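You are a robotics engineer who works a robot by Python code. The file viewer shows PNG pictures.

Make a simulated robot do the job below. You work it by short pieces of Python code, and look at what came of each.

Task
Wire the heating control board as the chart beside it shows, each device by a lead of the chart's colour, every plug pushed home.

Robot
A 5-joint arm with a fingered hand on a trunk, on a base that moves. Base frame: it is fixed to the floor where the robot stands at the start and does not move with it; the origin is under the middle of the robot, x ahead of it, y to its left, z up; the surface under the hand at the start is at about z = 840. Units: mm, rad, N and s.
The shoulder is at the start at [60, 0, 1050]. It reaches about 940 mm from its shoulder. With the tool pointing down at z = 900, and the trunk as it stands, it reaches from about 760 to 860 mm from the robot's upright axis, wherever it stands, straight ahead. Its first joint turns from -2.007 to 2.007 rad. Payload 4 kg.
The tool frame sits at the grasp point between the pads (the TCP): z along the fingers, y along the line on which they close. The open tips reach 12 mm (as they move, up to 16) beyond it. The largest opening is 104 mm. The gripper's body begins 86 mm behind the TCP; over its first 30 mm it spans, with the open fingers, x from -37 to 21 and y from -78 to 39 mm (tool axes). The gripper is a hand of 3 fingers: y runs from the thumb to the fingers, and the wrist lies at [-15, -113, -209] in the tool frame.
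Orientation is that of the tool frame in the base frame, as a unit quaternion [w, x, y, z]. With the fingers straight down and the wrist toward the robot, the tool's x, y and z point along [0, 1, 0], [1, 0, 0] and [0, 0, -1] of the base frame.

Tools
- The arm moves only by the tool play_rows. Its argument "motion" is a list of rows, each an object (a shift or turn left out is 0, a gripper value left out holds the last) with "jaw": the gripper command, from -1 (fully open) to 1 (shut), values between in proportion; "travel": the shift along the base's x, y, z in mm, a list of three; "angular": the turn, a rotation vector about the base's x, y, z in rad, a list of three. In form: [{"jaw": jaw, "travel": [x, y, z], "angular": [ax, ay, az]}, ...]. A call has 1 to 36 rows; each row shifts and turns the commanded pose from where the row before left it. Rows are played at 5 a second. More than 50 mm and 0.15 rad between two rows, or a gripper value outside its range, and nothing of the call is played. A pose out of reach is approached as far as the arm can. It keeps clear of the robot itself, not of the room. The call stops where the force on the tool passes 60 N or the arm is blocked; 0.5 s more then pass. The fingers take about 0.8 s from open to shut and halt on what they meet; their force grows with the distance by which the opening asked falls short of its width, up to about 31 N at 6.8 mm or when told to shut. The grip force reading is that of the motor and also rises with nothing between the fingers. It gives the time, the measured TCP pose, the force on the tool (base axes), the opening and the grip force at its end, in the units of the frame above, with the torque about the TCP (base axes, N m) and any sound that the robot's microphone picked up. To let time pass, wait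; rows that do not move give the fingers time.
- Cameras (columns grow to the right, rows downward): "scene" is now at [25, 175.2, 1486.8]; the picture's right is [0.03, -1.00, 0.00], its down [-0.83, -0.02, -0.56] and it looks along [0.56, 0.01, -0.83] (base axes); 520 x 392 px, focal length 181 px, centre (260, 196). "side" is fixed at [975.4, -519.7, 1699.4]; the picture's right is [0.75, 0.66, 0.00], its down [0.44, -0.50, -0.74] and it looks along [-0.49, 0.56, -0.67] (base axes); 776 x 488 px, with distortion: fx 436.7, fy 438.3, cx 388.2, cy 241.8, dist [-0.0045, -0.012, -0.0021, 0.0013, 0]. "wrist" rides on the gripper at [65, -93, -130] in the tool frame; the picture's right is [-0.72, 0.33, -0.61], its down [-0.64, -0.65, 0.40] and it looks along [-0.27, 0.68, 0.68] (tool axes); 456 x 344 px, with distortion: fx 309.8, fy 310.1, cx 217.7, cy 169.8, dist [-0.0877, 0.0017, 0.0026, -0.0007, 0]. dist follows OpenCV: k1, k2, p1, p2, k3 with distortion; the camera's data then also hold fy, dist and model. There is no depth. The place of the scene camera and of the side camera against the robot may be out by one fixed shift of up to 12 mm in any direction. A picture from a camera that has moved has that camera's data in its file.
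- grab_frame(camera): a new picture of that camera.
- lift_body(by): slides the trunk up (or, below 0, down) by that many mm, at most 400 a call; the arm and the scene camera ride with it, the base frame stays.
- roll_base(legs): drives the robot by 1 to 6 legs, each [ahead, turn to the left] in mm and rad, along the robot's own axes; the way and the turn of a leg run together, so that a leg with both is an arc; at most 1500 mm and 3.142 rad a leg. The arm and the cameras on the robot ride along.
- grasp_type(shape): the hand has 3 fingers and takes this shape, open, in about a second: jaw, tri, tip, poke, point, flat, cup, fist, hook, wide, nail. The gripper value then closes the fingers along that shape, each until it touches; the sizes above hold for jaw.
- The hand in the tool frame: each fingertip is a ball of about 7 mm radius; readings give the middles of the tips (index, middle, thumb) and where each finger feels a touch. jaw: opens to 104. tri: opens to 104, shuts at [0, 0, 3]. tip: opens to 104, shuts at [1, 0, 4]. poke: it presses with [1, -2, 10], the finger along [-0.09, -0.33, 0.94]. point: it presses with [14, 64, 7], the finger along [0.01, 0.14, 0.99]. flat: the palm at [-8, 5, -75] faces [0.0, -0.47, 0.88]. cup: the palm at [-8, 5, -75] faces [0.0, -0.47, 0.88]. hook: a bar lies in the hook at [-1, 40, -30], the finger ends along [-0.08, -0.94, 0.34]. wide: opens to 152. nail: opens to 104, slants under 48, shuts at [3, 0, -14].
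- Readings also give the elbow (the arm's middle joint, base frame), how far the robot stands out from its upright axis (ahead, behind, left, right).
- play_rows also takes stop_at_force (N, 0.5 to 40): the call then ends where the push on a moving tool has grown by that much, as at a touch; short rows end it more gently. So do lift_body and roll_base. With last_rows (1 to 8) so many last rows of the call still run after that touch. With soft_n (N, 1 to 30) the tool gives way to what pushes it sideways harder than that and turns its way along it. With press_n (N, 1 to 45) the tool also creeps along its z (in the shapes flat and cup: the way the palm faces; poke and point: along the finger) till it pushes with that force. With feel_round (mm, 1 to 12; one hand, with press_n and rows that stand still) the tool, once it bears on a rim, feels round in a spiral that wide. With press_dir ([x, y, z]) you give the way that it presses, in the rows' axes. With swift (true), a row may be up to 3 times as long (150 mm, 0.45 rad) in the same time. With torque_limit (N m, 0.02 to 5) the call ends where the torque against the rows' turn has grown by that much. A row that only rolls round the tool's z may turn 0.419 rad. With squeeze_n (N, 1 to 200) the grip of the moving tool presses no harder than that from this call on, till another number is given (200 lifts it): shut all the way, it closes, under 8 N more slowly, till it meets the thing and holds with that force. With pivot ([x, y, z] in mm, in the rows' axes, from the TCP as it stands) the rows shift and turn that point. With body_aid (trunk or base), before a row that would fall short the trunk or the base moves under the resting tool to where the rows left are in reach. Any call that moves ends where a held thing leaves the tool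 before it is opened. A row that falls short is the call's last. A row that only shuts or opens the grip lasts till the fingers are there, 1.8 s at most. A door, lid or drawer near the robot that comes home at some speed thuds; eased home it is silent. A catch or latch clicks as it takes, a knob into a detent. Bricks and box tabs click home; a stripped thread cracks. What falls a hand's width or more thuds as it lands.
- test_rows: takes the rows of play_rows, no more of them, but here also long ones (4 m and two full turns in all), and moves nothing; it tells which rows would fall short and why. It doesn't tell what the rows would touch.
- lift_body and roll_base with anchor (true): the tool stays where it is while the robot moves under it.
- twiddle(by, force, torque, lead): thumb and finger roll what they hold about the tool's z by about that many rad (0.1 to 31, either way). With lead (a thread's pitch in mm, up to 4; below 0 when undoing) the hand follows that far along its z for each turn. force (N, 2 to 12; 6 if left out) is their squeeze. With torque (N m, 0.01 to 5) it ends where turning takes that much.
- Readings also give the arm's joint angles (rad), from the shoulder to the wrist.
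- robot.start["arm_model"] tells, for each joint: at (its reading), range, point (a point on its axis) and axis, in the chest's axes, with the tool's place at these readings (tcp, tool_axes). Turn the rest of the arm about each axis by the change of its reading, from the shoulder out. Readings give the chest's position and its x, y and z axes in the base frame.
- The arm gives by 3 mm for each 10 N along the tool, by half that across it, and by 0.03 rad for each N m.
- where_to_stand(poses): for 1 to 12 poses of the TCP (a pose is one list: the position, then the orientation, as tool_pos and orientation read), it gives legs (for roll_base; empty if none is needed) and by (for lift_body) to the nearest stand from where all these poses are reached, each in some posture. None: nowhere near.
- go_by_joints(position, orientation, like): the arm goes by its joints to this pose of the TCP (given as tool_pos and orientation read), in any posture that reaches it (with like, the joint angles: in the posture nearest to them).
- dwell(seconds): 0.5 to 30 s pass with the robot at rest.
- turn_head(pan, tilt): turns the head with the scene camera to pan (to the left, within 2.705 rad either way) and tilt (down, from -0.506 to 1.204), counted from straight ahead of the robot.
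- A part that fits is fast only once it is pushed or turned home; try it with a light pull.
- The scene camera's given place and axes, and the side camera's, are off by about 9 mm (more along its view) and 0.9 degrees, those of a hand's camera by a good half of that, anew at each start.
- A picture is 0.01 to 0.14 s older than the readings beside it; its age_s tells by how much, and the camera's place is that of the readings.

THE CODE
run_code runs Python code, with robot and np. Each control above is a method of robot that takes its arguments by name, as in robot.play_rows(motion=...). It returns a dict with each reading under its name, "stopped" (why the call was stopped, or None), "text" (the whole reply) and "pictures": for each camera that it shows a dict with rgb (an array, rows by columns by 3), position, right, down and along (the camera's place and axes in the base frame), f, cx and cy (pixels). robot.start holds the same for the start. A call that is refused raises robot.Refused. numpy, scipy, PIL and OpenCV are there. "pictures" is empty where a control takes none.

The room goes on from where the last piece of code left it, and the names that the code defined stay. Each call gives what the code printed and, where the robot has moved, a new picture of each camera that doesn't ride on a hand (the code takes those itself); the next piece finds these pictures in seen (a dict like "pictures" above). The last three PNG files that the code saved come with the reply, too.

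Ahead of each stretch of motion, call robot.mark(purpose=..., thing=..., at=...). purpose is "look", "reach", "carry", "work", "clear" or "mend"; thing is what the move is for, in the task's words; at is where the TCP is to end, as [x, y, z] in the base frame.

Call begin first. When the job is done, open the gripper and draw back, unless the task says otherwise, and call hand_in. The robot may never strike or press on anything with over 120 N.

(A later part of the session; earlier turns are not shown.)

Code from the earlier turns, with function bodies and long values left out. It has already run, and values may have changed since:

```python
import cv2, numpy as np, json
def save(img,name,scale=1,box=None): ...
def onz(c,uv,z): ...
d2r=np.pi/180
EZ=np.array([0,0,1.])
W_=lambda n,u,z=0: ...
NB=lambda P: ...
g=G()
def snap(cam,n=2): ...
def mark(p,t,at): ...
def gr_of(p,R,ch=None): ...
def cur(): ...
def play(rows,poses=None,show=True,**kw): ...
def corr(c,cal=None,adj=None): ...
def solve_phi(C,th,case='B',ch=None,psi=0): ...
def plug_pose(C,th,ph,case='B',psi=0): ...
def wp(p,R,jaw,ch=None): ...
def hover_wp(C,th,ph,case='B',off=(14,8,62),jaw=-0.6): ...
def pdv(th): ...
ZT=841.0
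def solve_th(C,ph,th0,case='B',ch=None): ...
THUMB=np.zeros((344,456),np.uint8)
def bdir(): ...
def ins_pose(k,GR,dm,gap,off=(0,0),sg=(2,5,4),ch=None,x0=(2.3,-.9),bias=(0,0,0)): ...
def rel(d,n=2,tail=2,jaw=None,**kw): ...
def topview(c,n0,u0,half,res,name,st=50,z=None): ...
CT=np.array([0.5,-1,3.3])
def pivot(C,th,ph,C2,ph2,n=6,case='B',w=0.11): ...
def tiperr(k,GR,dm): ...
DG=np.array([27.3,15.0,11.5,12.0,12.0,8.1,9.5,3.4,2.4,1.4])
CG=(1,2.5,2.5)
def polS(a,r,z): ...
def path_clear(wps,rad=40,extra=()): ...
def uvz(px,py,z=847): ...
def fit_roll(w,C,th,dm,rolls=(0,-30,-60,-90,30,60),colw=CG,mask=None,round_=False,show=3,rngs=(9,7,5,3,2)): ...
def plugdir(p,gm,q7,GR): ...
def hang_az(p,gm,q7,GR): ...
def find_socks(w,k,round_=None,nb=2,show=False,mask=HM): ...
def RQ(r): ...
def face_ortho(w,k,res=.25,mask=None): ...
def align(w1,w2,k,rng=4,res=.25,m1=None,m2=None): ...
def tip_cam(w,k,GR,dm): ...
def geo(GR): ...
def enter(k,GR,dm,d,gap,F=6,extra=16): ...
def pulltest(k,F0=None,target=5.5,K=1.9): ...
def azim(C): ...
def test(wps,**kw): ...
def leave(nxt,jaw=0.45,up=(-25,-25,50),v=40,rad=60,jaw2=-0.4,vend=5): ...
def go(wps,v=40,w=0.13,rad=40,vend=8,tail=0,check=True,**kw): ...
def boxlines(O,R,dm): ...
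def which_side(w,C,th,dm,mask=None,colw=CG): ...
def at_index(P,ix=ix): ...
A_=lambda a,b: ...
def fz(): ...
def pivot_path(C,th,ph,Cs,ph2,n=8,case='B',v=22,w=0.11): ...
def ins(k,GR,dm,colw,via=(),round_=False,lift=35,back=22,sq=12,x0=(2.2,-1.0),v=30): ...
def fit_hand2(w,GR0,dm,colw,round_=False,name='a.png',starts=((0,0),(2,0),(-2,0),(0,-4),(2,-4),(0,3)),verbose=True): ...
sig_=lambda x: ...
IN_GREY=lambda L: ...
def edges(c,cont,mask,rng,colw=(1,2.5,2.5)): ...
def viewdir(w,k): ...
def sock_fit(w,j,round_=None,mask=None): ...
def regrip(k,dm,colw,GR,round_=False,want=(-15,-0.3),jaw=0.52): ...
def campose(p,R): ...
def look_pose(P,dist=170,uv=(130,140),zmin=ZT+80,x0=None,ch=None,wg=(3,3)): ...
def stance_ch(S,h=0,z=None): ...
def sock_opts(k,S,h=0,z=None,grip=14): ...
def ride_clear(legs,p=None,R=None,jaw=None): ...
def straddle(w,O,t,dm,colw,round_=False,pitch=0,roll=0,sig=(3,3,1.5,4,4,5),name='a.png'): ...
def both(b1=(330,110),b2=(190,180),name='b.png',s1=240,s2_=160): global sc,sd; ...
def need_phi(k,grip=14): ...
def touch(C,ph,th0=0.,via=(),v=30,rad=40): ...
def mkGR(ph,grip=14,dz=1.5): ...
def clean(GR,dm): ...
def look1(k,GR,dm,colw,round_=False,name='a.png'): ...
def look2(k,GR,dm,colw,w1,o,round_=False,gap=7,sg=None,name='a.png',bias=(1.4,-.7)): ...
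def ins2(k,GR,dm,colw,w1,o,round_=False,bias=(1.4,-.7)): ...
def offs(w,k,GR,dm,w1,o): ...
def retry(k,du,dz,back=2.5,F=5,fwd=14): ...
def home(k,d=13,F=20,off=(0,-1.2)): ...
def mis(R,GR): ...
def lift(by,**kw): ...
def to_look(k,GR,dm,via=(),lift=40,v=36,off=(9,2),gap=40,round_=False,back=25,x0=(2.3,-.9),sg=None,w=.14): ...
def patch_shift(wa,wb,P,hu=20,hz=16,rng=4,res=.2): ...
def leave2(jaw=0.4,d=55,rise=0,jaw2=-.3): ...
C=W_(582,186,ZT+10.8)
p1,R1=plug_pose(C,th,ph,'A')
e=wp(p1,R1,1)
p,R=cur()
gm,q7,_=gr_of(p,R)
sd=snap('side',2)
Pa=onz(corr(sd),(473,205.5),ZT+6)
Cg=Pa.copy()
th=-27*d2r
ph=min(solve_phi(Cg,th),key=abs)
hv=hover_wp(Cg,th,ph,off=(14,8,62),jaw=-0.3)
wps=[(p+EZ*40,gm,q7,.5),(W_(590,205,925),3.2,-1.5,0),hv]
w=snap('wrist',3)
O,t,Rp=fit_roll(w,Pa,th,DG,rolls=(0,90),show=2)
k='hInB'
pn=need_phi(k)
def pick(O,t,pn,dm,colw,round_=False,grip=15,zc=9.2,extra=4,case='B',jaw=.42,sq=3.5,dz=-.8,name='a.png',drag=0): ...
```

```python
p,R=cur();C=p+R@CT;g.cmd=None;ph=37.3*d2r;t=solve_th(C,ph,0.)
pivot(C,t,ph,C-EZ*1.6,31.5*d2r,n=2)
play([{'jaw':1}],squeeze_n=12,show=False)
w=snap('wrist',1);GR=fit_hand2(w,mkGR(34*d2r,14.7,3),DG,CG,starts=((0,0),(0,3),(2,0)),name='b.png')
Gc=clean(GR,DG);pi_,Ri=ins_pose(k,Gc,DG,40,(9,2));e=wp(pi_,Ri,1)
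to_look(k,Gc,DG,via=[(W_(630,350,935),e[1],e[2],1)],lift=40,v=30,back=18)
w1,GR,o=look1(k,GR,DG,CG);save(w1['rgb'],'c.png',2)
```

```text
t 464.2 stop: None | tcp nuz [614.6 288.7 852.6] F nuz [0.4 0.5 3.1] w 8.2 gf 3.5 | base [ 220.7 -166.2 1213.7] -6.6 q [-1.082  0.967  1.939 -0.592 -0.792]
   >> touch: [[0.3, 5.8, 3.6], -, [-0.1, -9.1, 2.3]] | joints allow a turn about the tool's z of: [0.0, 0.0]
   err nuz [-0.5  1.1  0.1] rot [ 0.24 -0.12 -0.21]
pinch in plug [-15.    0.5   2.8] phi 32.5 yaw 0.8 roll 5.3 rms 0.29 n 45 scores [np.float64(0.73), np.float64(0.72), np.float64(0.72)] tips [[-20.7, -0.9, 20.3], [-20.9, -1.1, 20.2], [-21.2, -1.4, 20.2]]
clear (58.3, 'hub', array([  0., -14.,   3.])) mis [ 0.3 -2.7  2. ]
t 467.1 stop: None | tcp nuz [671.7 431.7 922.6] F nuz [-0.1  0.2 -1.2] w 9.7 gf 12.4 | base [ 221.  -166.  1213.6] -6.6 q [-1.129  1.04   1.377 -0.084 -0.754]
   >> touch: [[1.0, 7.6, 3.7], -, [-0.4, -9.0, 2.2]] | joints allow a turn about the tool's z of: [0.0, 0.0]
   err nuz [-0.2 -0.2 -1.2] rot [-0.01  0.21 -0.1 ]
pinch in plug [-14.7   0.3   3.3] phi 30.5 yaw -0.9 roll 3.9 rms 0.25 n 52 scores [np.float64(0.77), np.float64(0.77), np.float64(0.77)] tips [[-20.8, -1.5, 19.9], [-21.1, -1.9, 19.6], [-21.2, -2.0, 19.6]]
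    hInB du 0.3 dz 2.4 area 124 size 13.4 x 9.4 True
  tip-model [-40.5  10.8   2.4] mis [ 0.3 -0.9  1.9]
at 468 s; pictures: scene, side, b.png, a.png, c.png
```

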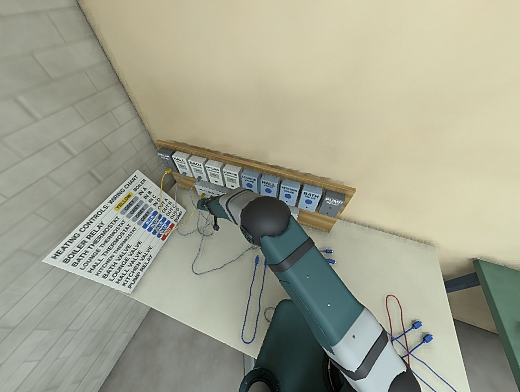

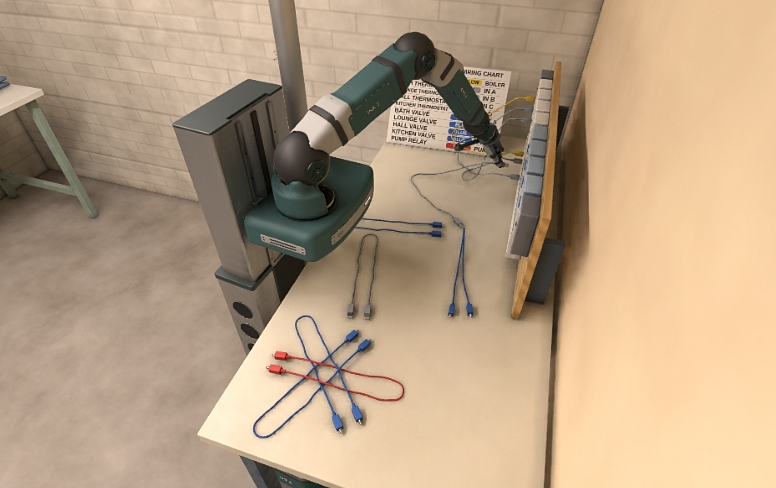

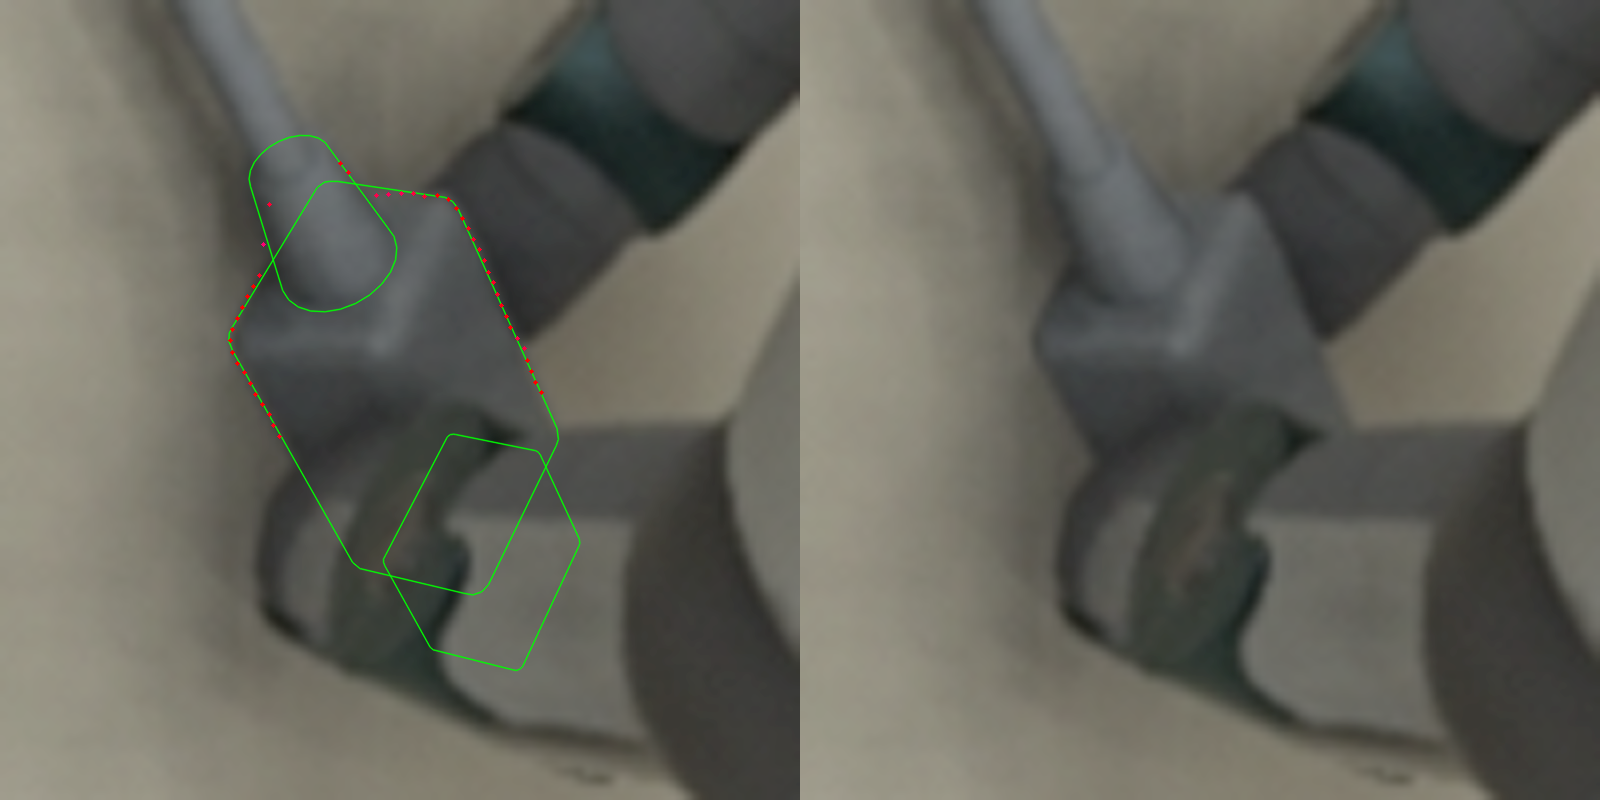

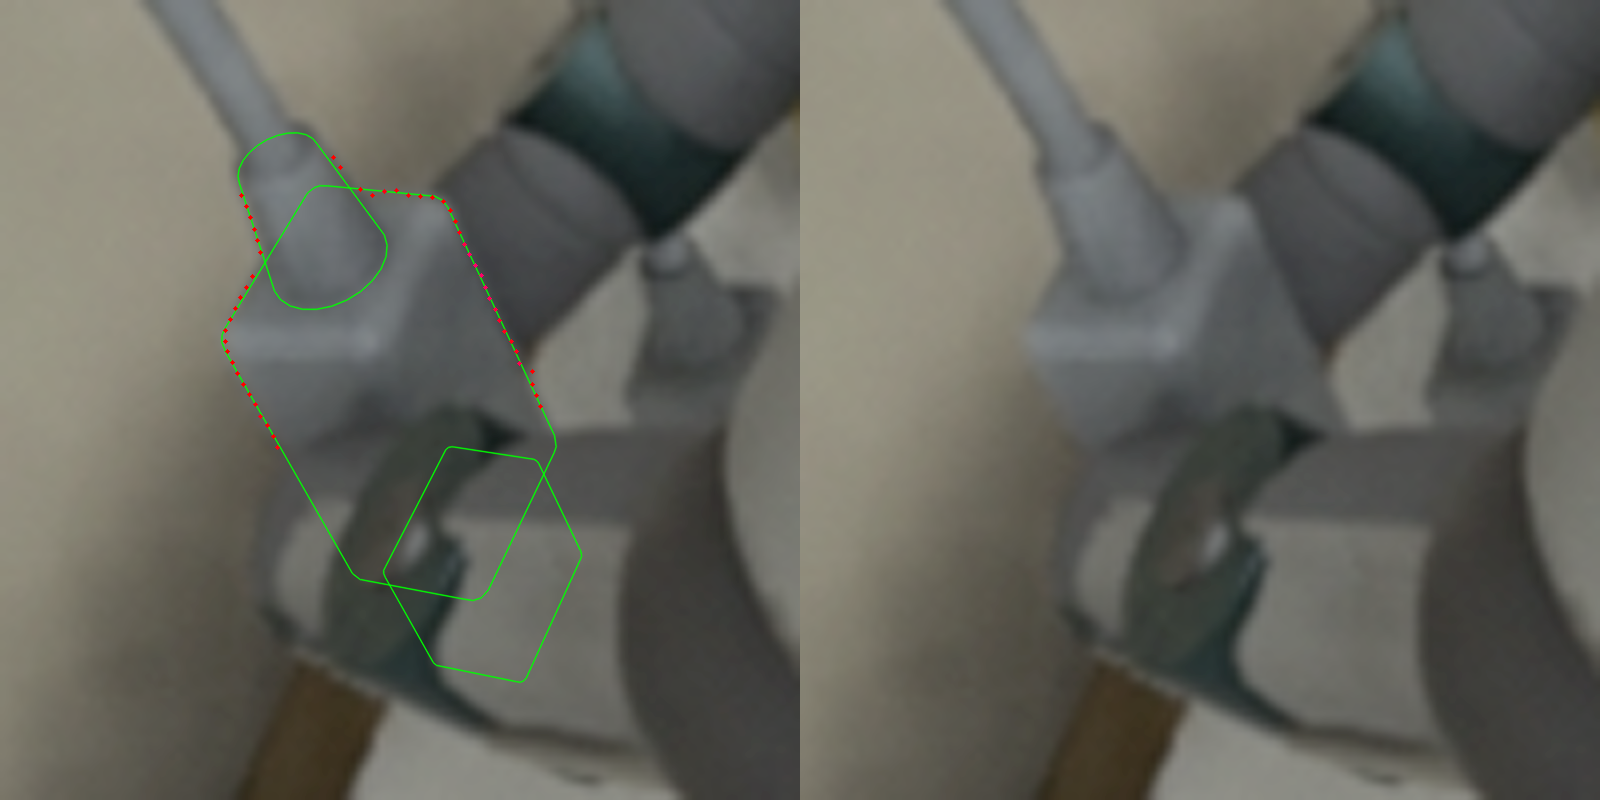

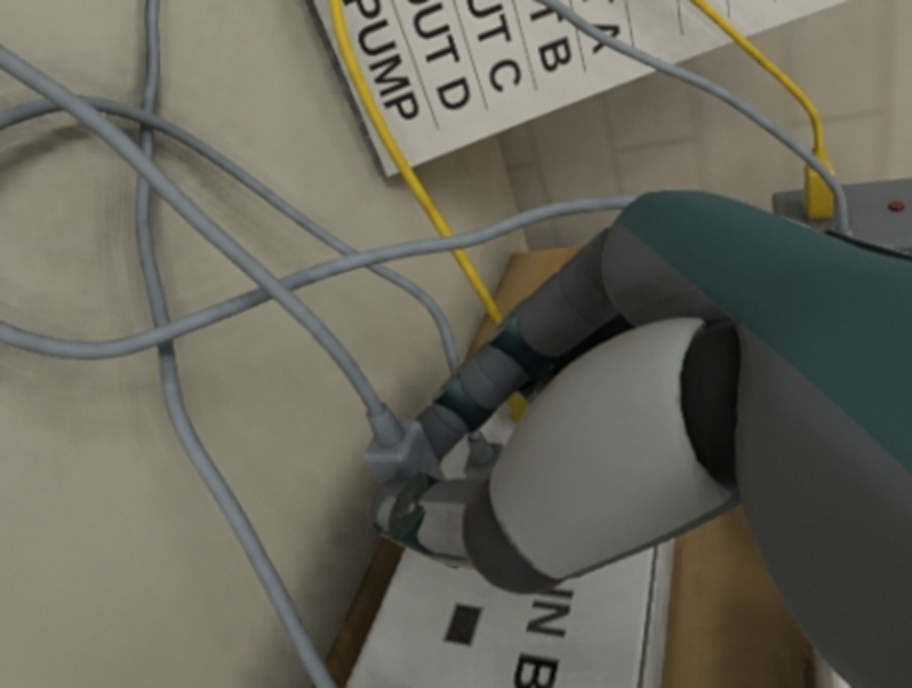

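```python
ins2(k,GR,DG,CG,w1,o,bias=(.5,-.8));GR=g.GR
def after(k,GR,dm,colw,round_=False,nb=()):
    w=snap('wrist',1);GR=fit_hand2(w,GR,dm,colw,round_,name='b.png',starts=((0,0),(2,0),(-2,0),(0,-3)));g.w=w
    print('tip-socket',tiperr(k,GR,dm).round(1),'mis',mis(cur()[1],GR).round(1),'cam',tip_cam(w,k,GR,dm).round(1),'align',np.round(align(g.w1,w,k),2),[(j,None if sock_fit(w,j,mask=THUMB) is None else np.round(sock_fit(w,j,mask=THUMB),2)) for j in nb]);return GR
g.w1=w1;GR=after(k,GR,DG,CG)
```

```text
planned mis [ 0.  -0.2  0.1]
t 468.7 stop: None | tcp nuz [704.3 426.  923.3] F nuz [-0.3 -1.5 -0.1] w 9.7 gf 12.1 | base [ 220.8 -165.9 1213.6] -6.6 q [-1.086  1.072  1.307 -0.049 -0.773]
   >> touch: [[0.8, 7.1, 3.5], -, [0.1, -8.2, 2.7]] | joints allow a turn about the tool's z of: [0.0, 0.0]
   err nuz [-0.6  1.   0.7] rot [-0.04  0.03  0.16]
pinch in plug [-14.7   0.3   3.4] phi 30.9 yaw -1.0 roll 3.2 rms 0.22 n 51 scores [np.float64(0.7), np.float64(0.7), np.float64(0.7)] tips [[-20.6, -1.5, 20.0], [-20.5, -1.5, 20.0], [-20.5, -1.4, 20.0]]
  align [ -1.75  -0.25   0.84 594.31] True tip-model [-6.2  1.7  2.7] aim [-0.9  1.3] need [-2.7 -1.4] mis [-0.  -0.5  0.3]
t 470.7 stop: stopped in row 7: the force on the tool changed by as much as was asked; the commanded pose now lies on the row's line, as far along as the tool got | tcp nuz [720.3 423.1 921.6] F nuz [-2.2  1.3 -0.4] w 10.0 gf 11.9 | base [ 220.6 -165.7 1213.6] -6.6 q [-1.068  1.091  1.274 -0.035 -0.773]
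   >> touch: [[0.8, 7.2, 4.3], -, [0.3, -7.9, 2.5]] | joints allow a turn about the tool's z of: [0.0, 0.0] | stopped in row 7: the force on the tool changed by as much as was asked; the commanded pose now lies on the row's line, as far along as the tool got
   err nuz [-6.5  0.5 -0. ] rot [ 0.04 -0.14  0.44]
  tip-socket [ 8.3 -1.5  0.4] tips [1.2, 11.1, 3.3] [0.5, -13.1, 3.4]
pinch in plug [-14.5   0.3   3.5] phi 28.4 yaw -2.9 roll 4.5 rms 0.31 n 55 scores [np.float64(0.62), np.float64(0.62), np.float64(0.61), np.float64(0.61)] tips [[-21.1, -2.3, 19.1], [-21.0, -2.2, 19.1], [-20.9, -2.0, 19.3]]
tip-socket [ 8.2 -2.3  1.4] mis [ 4.5  2.3 -3.8] cam [ 9.8 -0.6  2.5] align [  3.    -4.     0.24 371.12] []
at 471 s; pictures: scene, side, a.png, b.png
```

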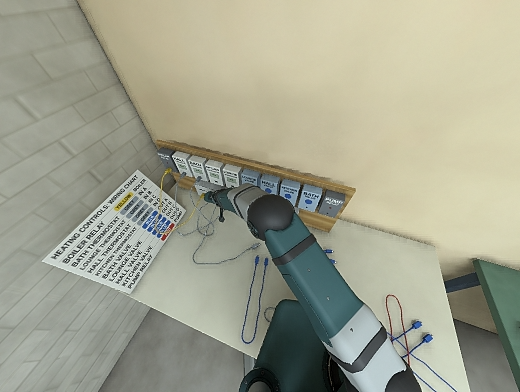

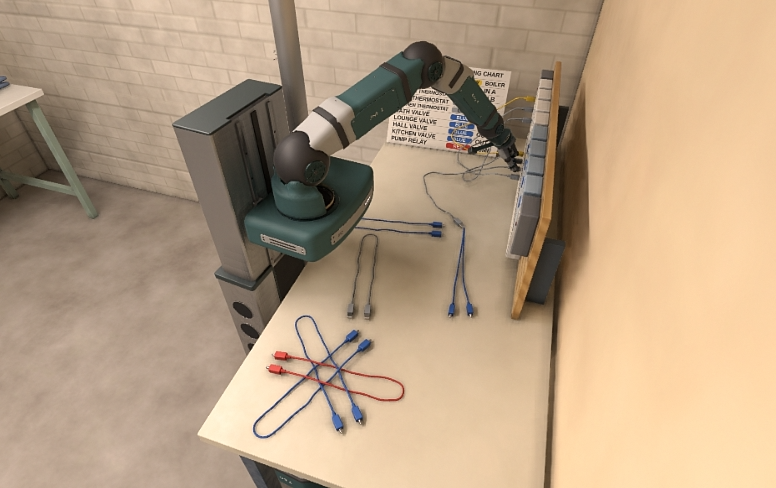

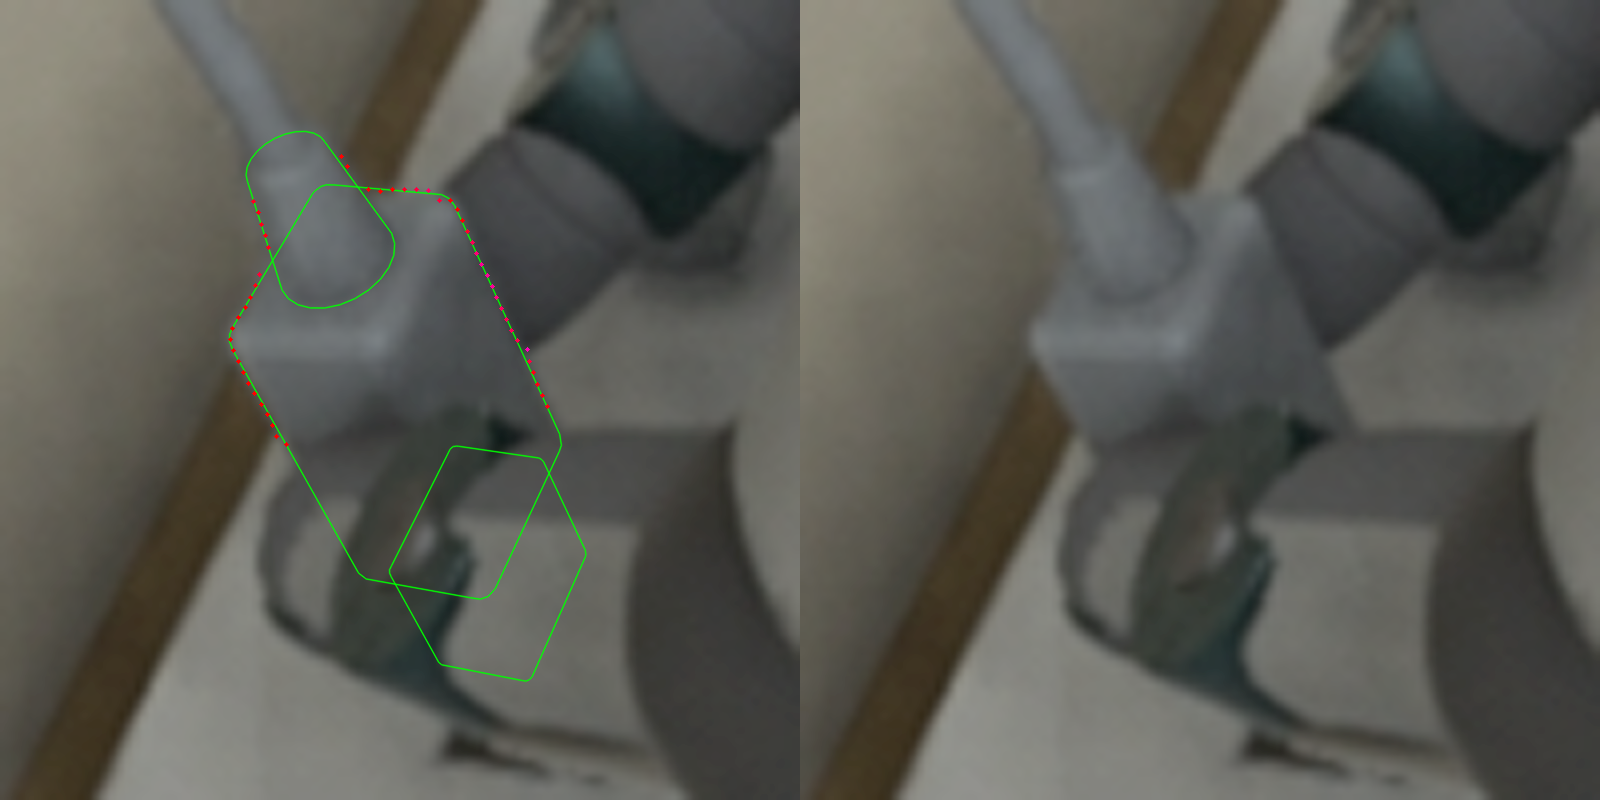

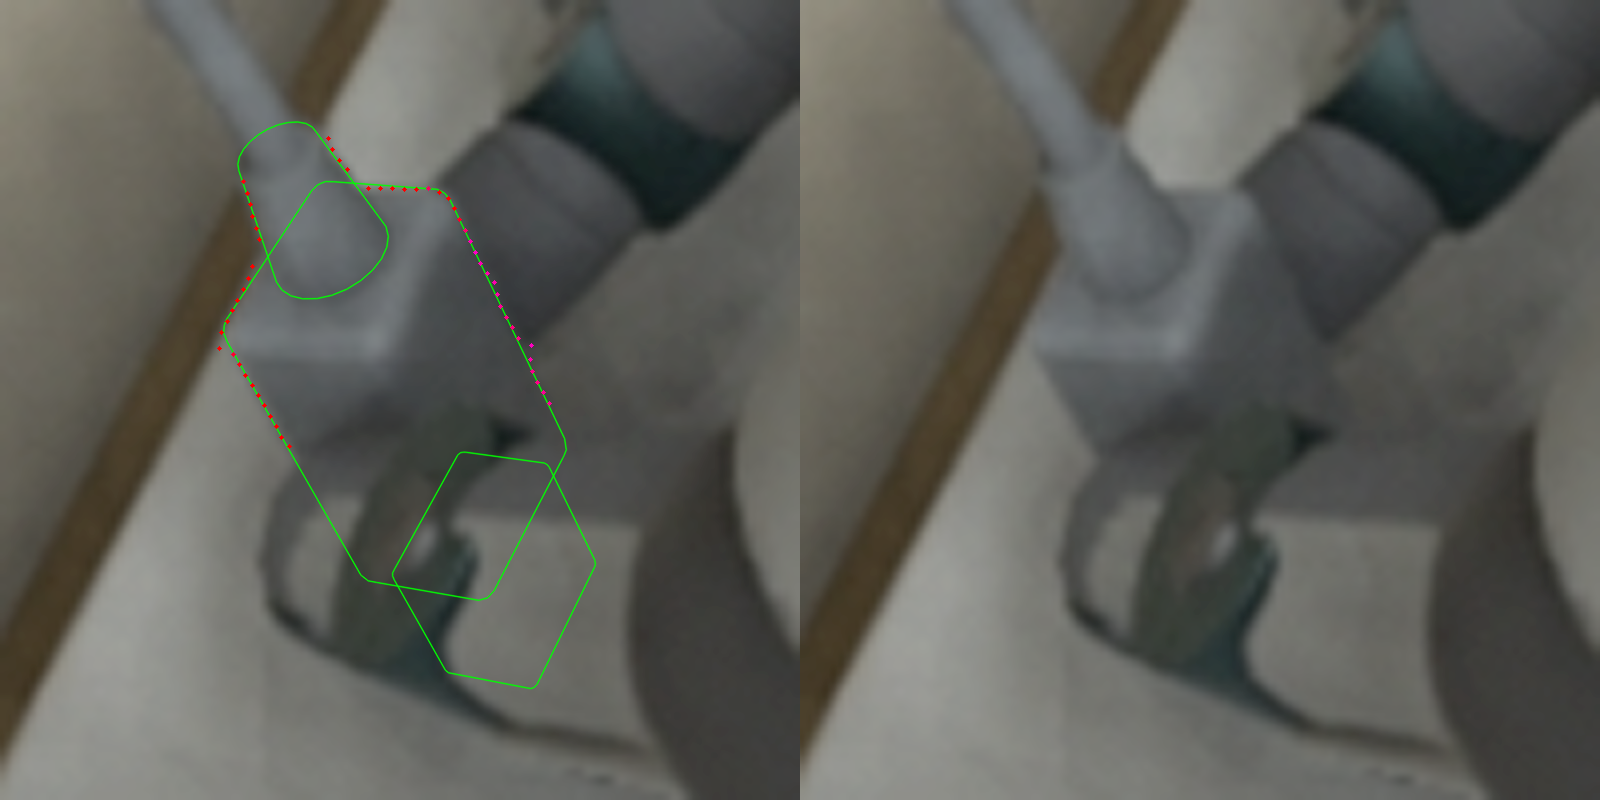

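```python
def slip(d,jaw=.58):
    mark('work',g.thing,cur()[0]+d+bdir()*4)
    play([{'jaw':jaw}],show=False);rel(d,1,1,show=False)
slip(-EZ*3.0-bdir()*1.2)
ok=home(k,13,off=(0,-.3));print(ok)
if ok: pulltest(k)
GR=after(k,mkGR(30*d2r,14.5,.6),DG,CG)
```

```text
t 475.5 stop: None | tcp nuz [725.6 423.4 918.1] F nuz [-12.8   2.9   0.5] w 7.1 gf 31.1 | base [ 218.4 -165.1 1212.4] -6.5 q [-1.059  1.114  1.239 -0.017 -0.766]
   >> touch: [[1.2, 6.5, 4.4], -, [1.0, -7.7, 3.4]] | joints allow a turn about the tool's z of: [0.0, 0.0] | heard: snap
   err nuz [-6.   1.4  1.2] rot [-0.19  0.34  0.03]
True
t 476.8 stop: None | tcp nuz [724.5 422.6 918. ] F nuz [ 5.6 -1.3  0.2] w 6.2 gf 31.5 | base [ 221.1 -164.7 1213.4] -6.6 q [-1.065  1.103  1.262 -0.04  -0.766]
   >> mean force: [4.53, 2.03, 0.04] | touch: [[1.1, 7.3, 4.5], -, [-1.1, -8.2, 3.1]] | joints allow a turn about the tool's z of: [0.0, 0.0]
   mean F nuz [ 4.96 -0.01  0.04]
pinch in plug [-15.2   0.1  -0.6] phi 28.2 yaw -0.1 roll 0.7 rms 0.33 n 51 scores [np.float64(0.54), np.float64(0.54), np.float64(0.54), np.float64(0.54)] tips [[-23.7, -1.0, 15.7], [-24.0, -1.1, 15.5], [-24.1, -1.2, 15.3]]
tip-socket [12.9 -1.7  2. ] mis [ 1.   2.2 -1.6] cam [13.3 -0.4  2. ] align [ -0.25  -4.     0.23 244.25] []
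at 477 s; pictures: scene, side, b.png
```

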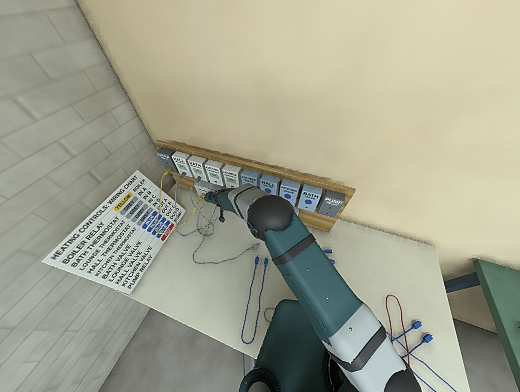

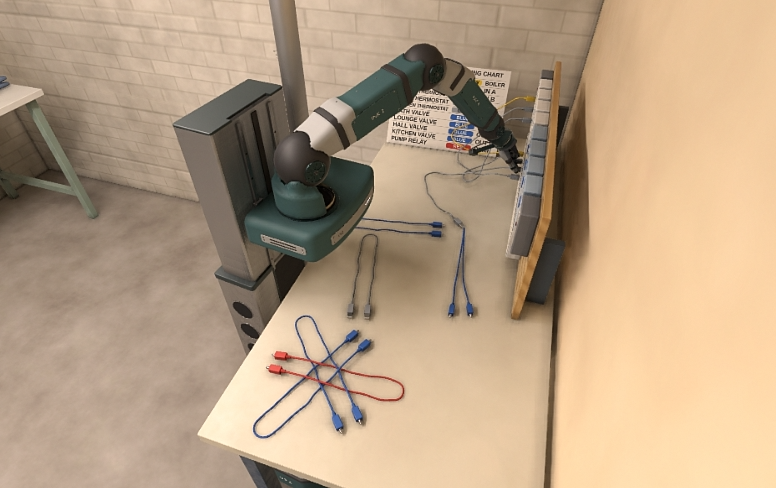

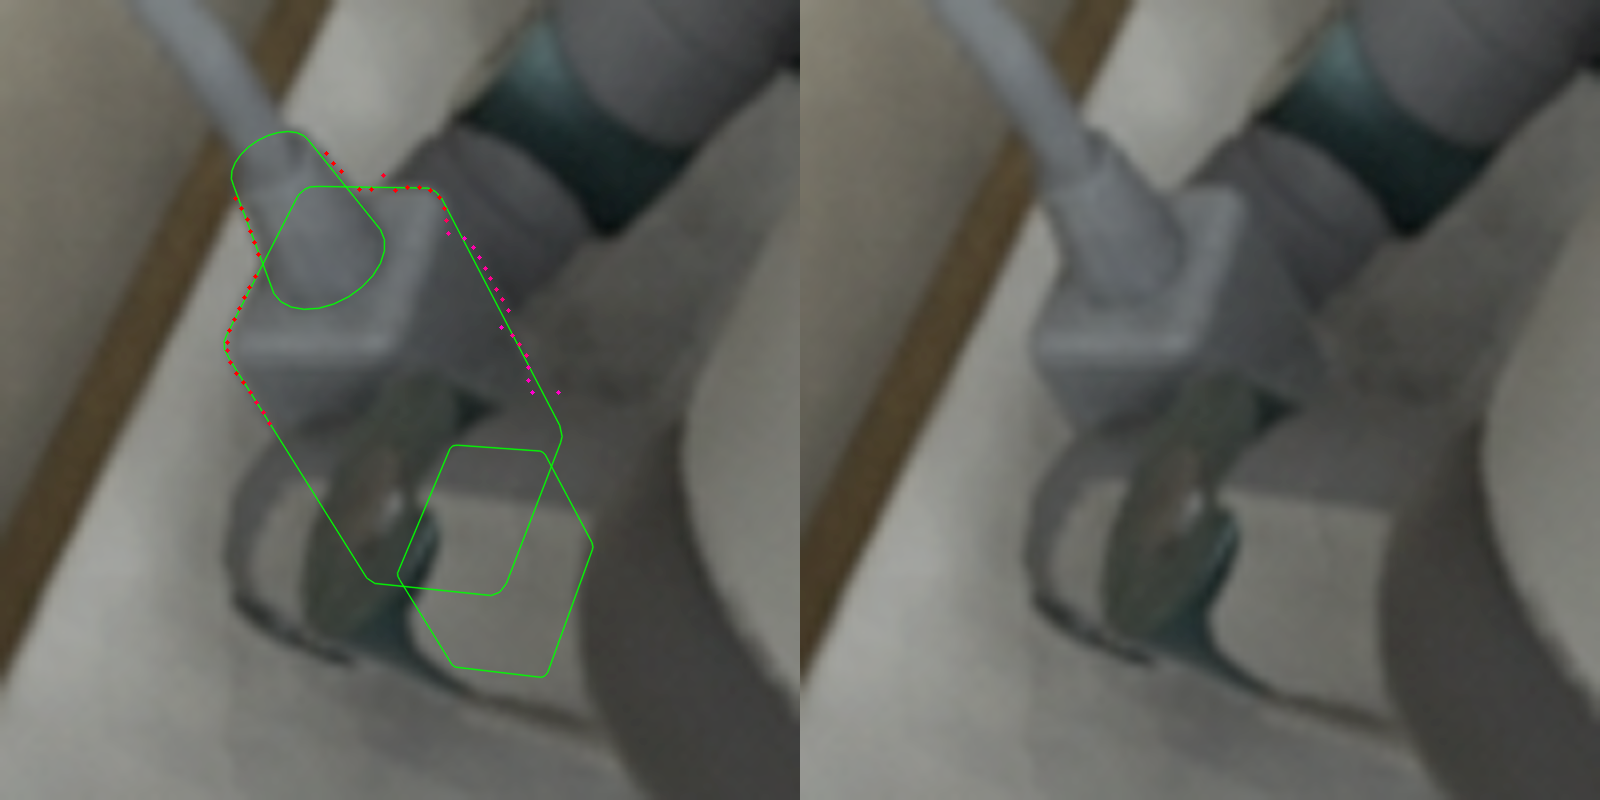

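```python
w=leave(True,jaw2=0.1);save(w['rgb'],'c.png',2)
sd=snap('side',2);Pa=onz(corr(sd),(456.5,221),ZT+6);print(NB(Pa))
Cg=Pa.copy();Cg[2]=ZT+9.5;th=-52*d2r;ph=min(solve_phi(Cg,th),key=abs);print(ph/d2r)
hv=hover_wp(Cg,th,ph,off=(14,8,62),jaw=-0.3)
wps=[(W_(640,290,965),2.45,-.4,-.3),hv]
print(path_clear(wps,[60],[('table',(-530,200,-620,790,0,ZT))]))
mark('reach','grey lead',Cg)
go(wps,v=36,w=.147,rad=[60])
w=snap('wrist',3);save(w['rgb'],'b.png',2)
O,t,Rp=fit_roll(w,Pa,th,DG,rolls=(0,90),show=2)
```

```text
t 480.0 stop: None | tcp nuz [697.4 396.2 969.9] F nuz [ 0.1 -0.5  0.1] w 44.7 gf 0.0 | base [ 219.  -163.9 1213.2] -6.6 q [-1.072  0.908  1.489 -0.068 -0.771]
   >> joints allow a turn about the tool's z of: [0.0, 0.0]
   err nuz [-0.2 -1.1  3.1] rot [-0.13 -0.11  0.17]
[583.033 179.796 847.   ]
-6.307105387606225
(37.8, 'hub', array([ 1., 39.,  4.]))
t 482.9 stop: None | tcp nuz [590.  160.5 914.4] F nuz [ 0.2 -0.4 -0.8] w 68.2 gf 0.0 | base [ 219.  -164.  1213.2] -6.6 q [-0.887  0.642  2.316 -0.473  0.183]
   >> joints allow a turn about the tool's z of: [0.0, 0.0]
   err nuz [-0.8  2.   0.6] rot [ 0.24 -0.22  0.39]
0 front [594.5 169.7 846.6] th -43.3 roll -2 pitch -1 rms 0.32 n 106 edge 0.91
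90 front [593.5 169.2 849. ] th -51.5 roll 71 pitch 18 rms 0.42 n 105 edge 0.90
at 483 s; pictures: scene, side, c.png, b.png, a.png
```

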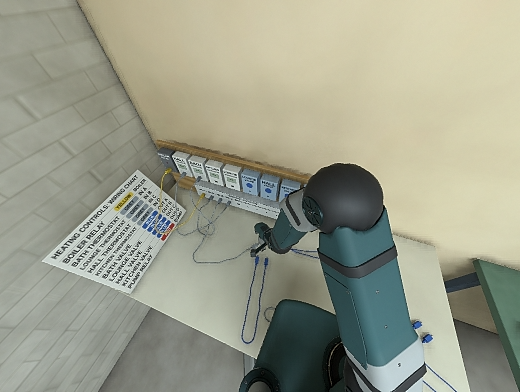

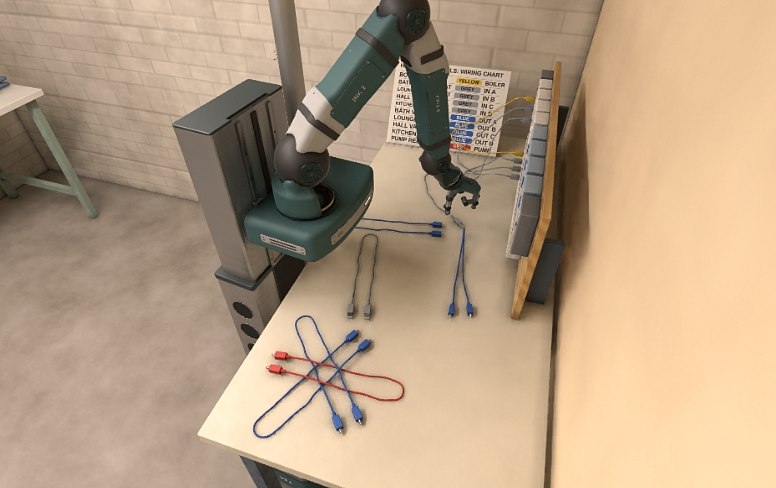

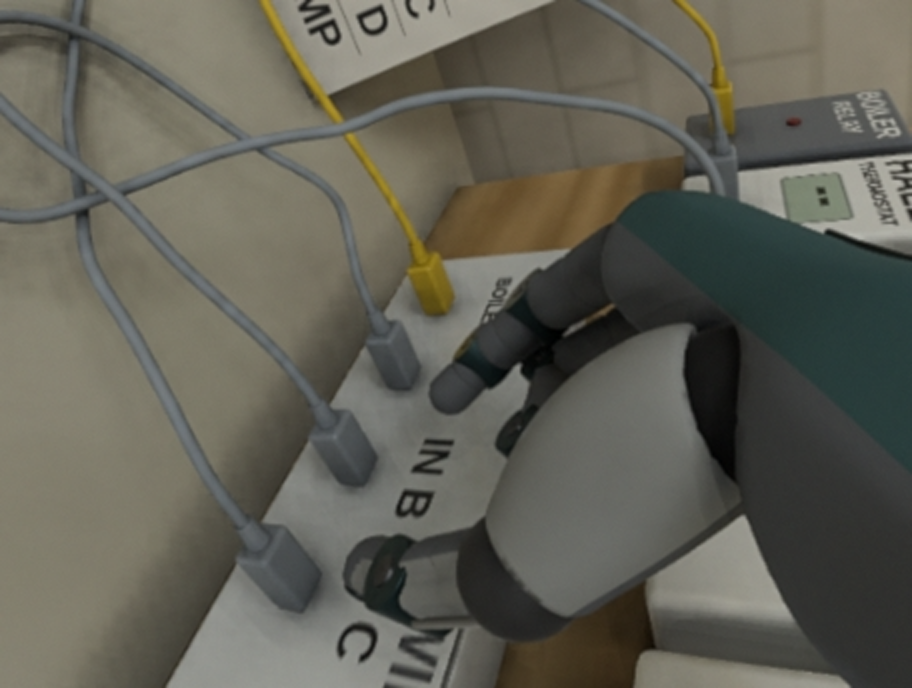

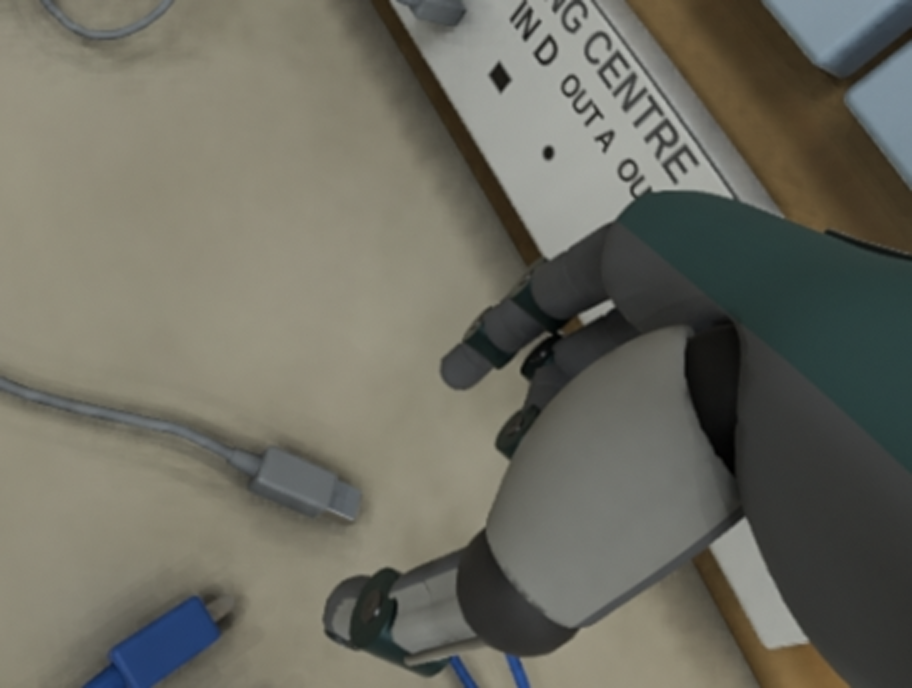

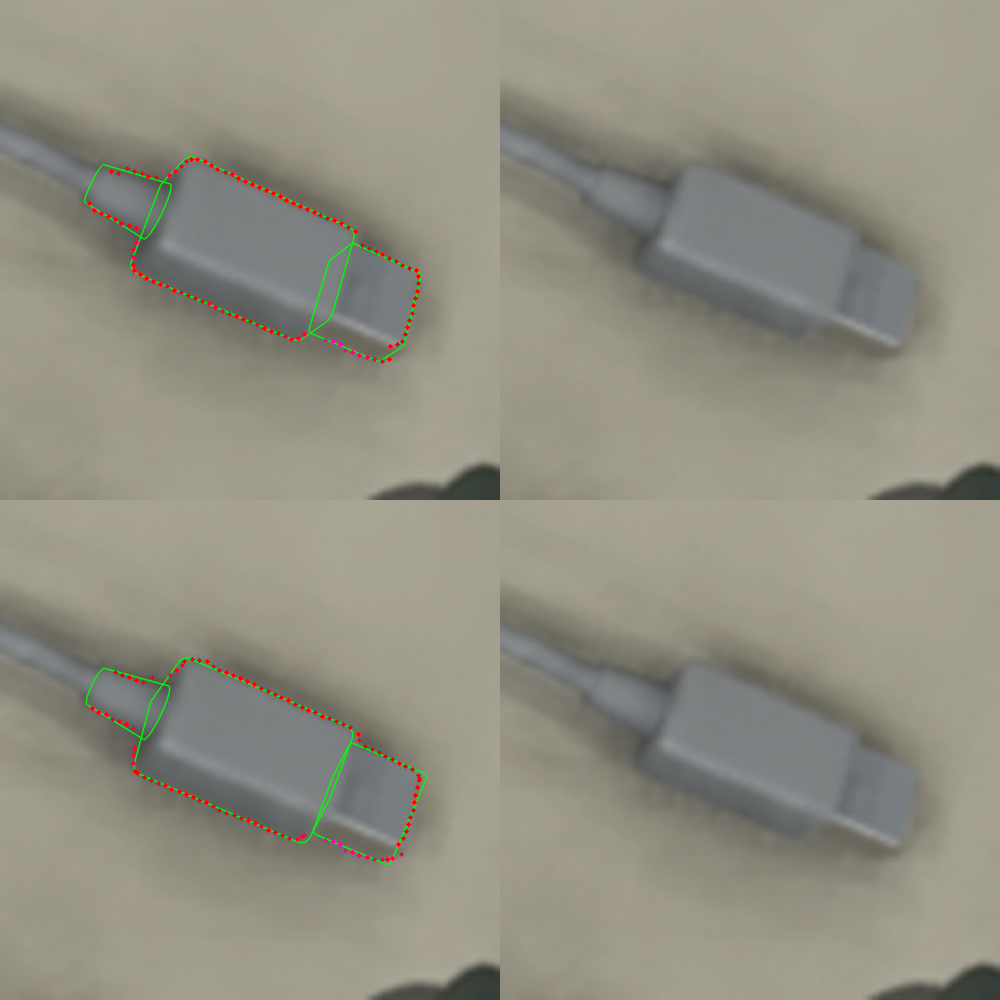

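```python
k='dLoungeT';pn=need_phi(k);print(pn/d2r)
GR=pick(O,t,pn+3*d2r,DG,CG,drag=60,extra=0,dz=-1.5,zc=9.3)
```

```text
37.44705856812635
pick phi -0.24790020583757097
t 484.4 stop: None | tcp nuz [583.7 180.3 853. ] F nuz [-0.5 -0.1 -0.3] w 26.8 gf 0.0 | base [ 219.  -164.  1213.2] -6.6 q [-0.939  0.841  2.194 -0.536  0.014]
   >> joints allow a turn about the tool's z of: [0.0, 0.0]
   err nuz [-1.  -0.  -0.6] rot [-0.17  0.23  0.08]
t 485.7 stop: None | tcp nuz [583.8 180.3 853.1] F nuz [-0.4 -0.8  0.1] w 10.6 gf 3.8 | base [ 219.  -164.  1213.2] -6.6 q [-0.939  0.841  2.194 -0.536  0.014]
   >> mean force: [-0.02, 0.33, 0.09] | touch: [[0.9, 6.6, 3.9], -, [0.3, -7.8, 2.8]] | joints allow a turn about the tool's z of: [0.0, 0.0]
Traceback (most recent call last):
  File "code201", line 2, in <module>
    GR=pick(O,t,pn+3*d2r,DG,CG,drag=60,extra=0,dz=-1.5,zc=9.3)
  File "code196", line 9, in pick
    t2=solve_th(C,p2,t,case);C2=C+EZ*dz+pdv(t+np.pi/2)*drag*(t2-t)
  File "code30", line 5, in solve_th
    return brentq(f,th0-.6,th0+.6)
ValueError: f(a) and f(b) must have different signs
at 486 s; pictures: scene, side
```

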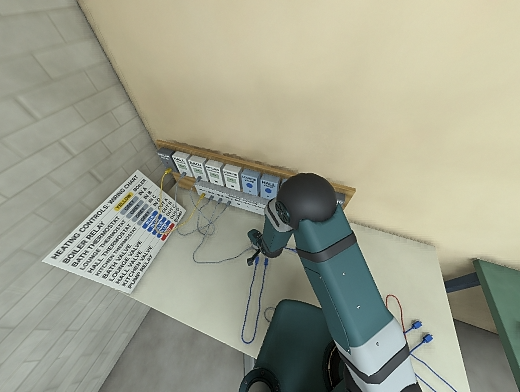

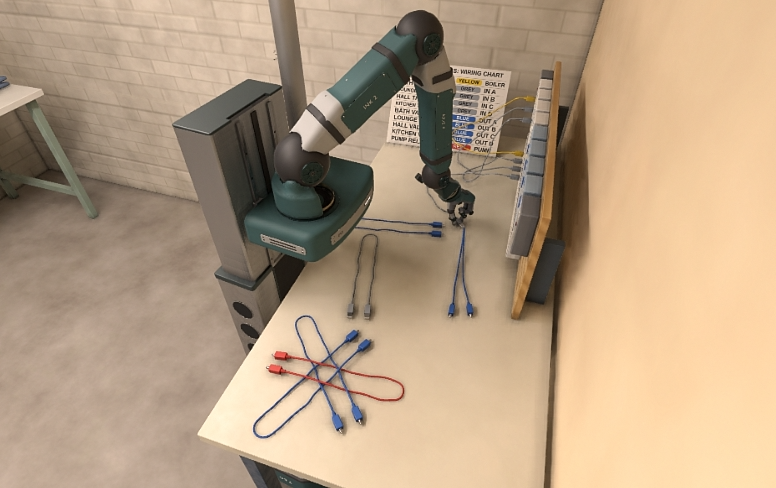

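```python
def pick2(C,t,ph,pn,dm,colw,round_=False,grip=15,extra=0,case='B',dz=-1.4,name='a.png',drag=0):
    p2=pn+extra*d2r*np.sign(pn-ph)
    if abs(pn-ph)>2*d2r:
        t2=t
        for s in np.linspace(0,1,6)[1:]: t2=solve_th(C,ph+(p2-ph)*s,t2,case)
        C2=C+EZ*dz+pdv((t+t2)/2+np.pi/2)*drag*(t2-t)
        mark('carry',g.thing,C2);pivot(C,t,ph,C2,p2,n=6,case=case,w=.13)
    w=snap('wrist',1)
    return fit_hand2(w,mkGR(pn,grip,2.5) if case=='B' else mkGR(np.pi-pn,grip,-2.5),dm,colw,round_,name=name,starts=((0,0),(0,3),(0,-4),(2,0),(-2,0)))
def pick(O,t,pn,dm,colw,round_=False,grip=15,zc=9.3,extra=0,case='B',jaw=.42,sq=3.5,dz=-1.4,name='a.png',drag=0):
    C=O-grip*pdv(t);C[2]=ZT+zc;ph=min(solve_phi(C,t,case),key=abs);p,R=plug_pose(C,t,ph,case);print('pick phi',ph/d2r)
    mark('reach',g.thing,p)
    go([wp(p+EZ*26,R,jaw),wp(p,R,jaw)],v=22,rad=12,vend=2)
    play([{'jaw':1}],squeeze_n=sq)
    return pick2(C,t,ph,pn,dm,colw,round_,grip,extra,case,dz,name,drag)
C=O-15*pdv(t);C[2]=ZT+9.3
GR=pick2(C,t,-.25*d2r,pn+3*d2r,DG,CG,drag=60)
```

```text
t 488.2 stop: None | tcp nuz [600.1 226.  851.1] F nuz [-1.  -1.5  2.8] w 10.5 gf 3.4 | base [ 219.  -164.3 1213.2] -6.6 q [-1.049  0.969  2.164 -0.911 -0.962]
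   >> touch: [[2.0, 8.4, 7.4], -, [1.1, -9.7, 4.3]] | joints allow a turn about the tool's z of: [0.0, 0.0]
   err nuz [ 1.6  0.3 -0.6] rot [-0.01 -0.38  0.35]
pinch in plug [-14.8   0.1   1.5] phi 37.6 yaw 0.5 roll 4.8 rms 0.30 n 45 scores [np.float64(0.48), np.float64(0.46), np.float64(0.46), np.float64(0.46), np.float64(0.45)] tips [[-19.8, -0.9, 20.9], [-19.9, -1.1, 20.6], [-19.6, -0.9, 20.8]]
at 488 s; pictures: scene, side, a.png
```

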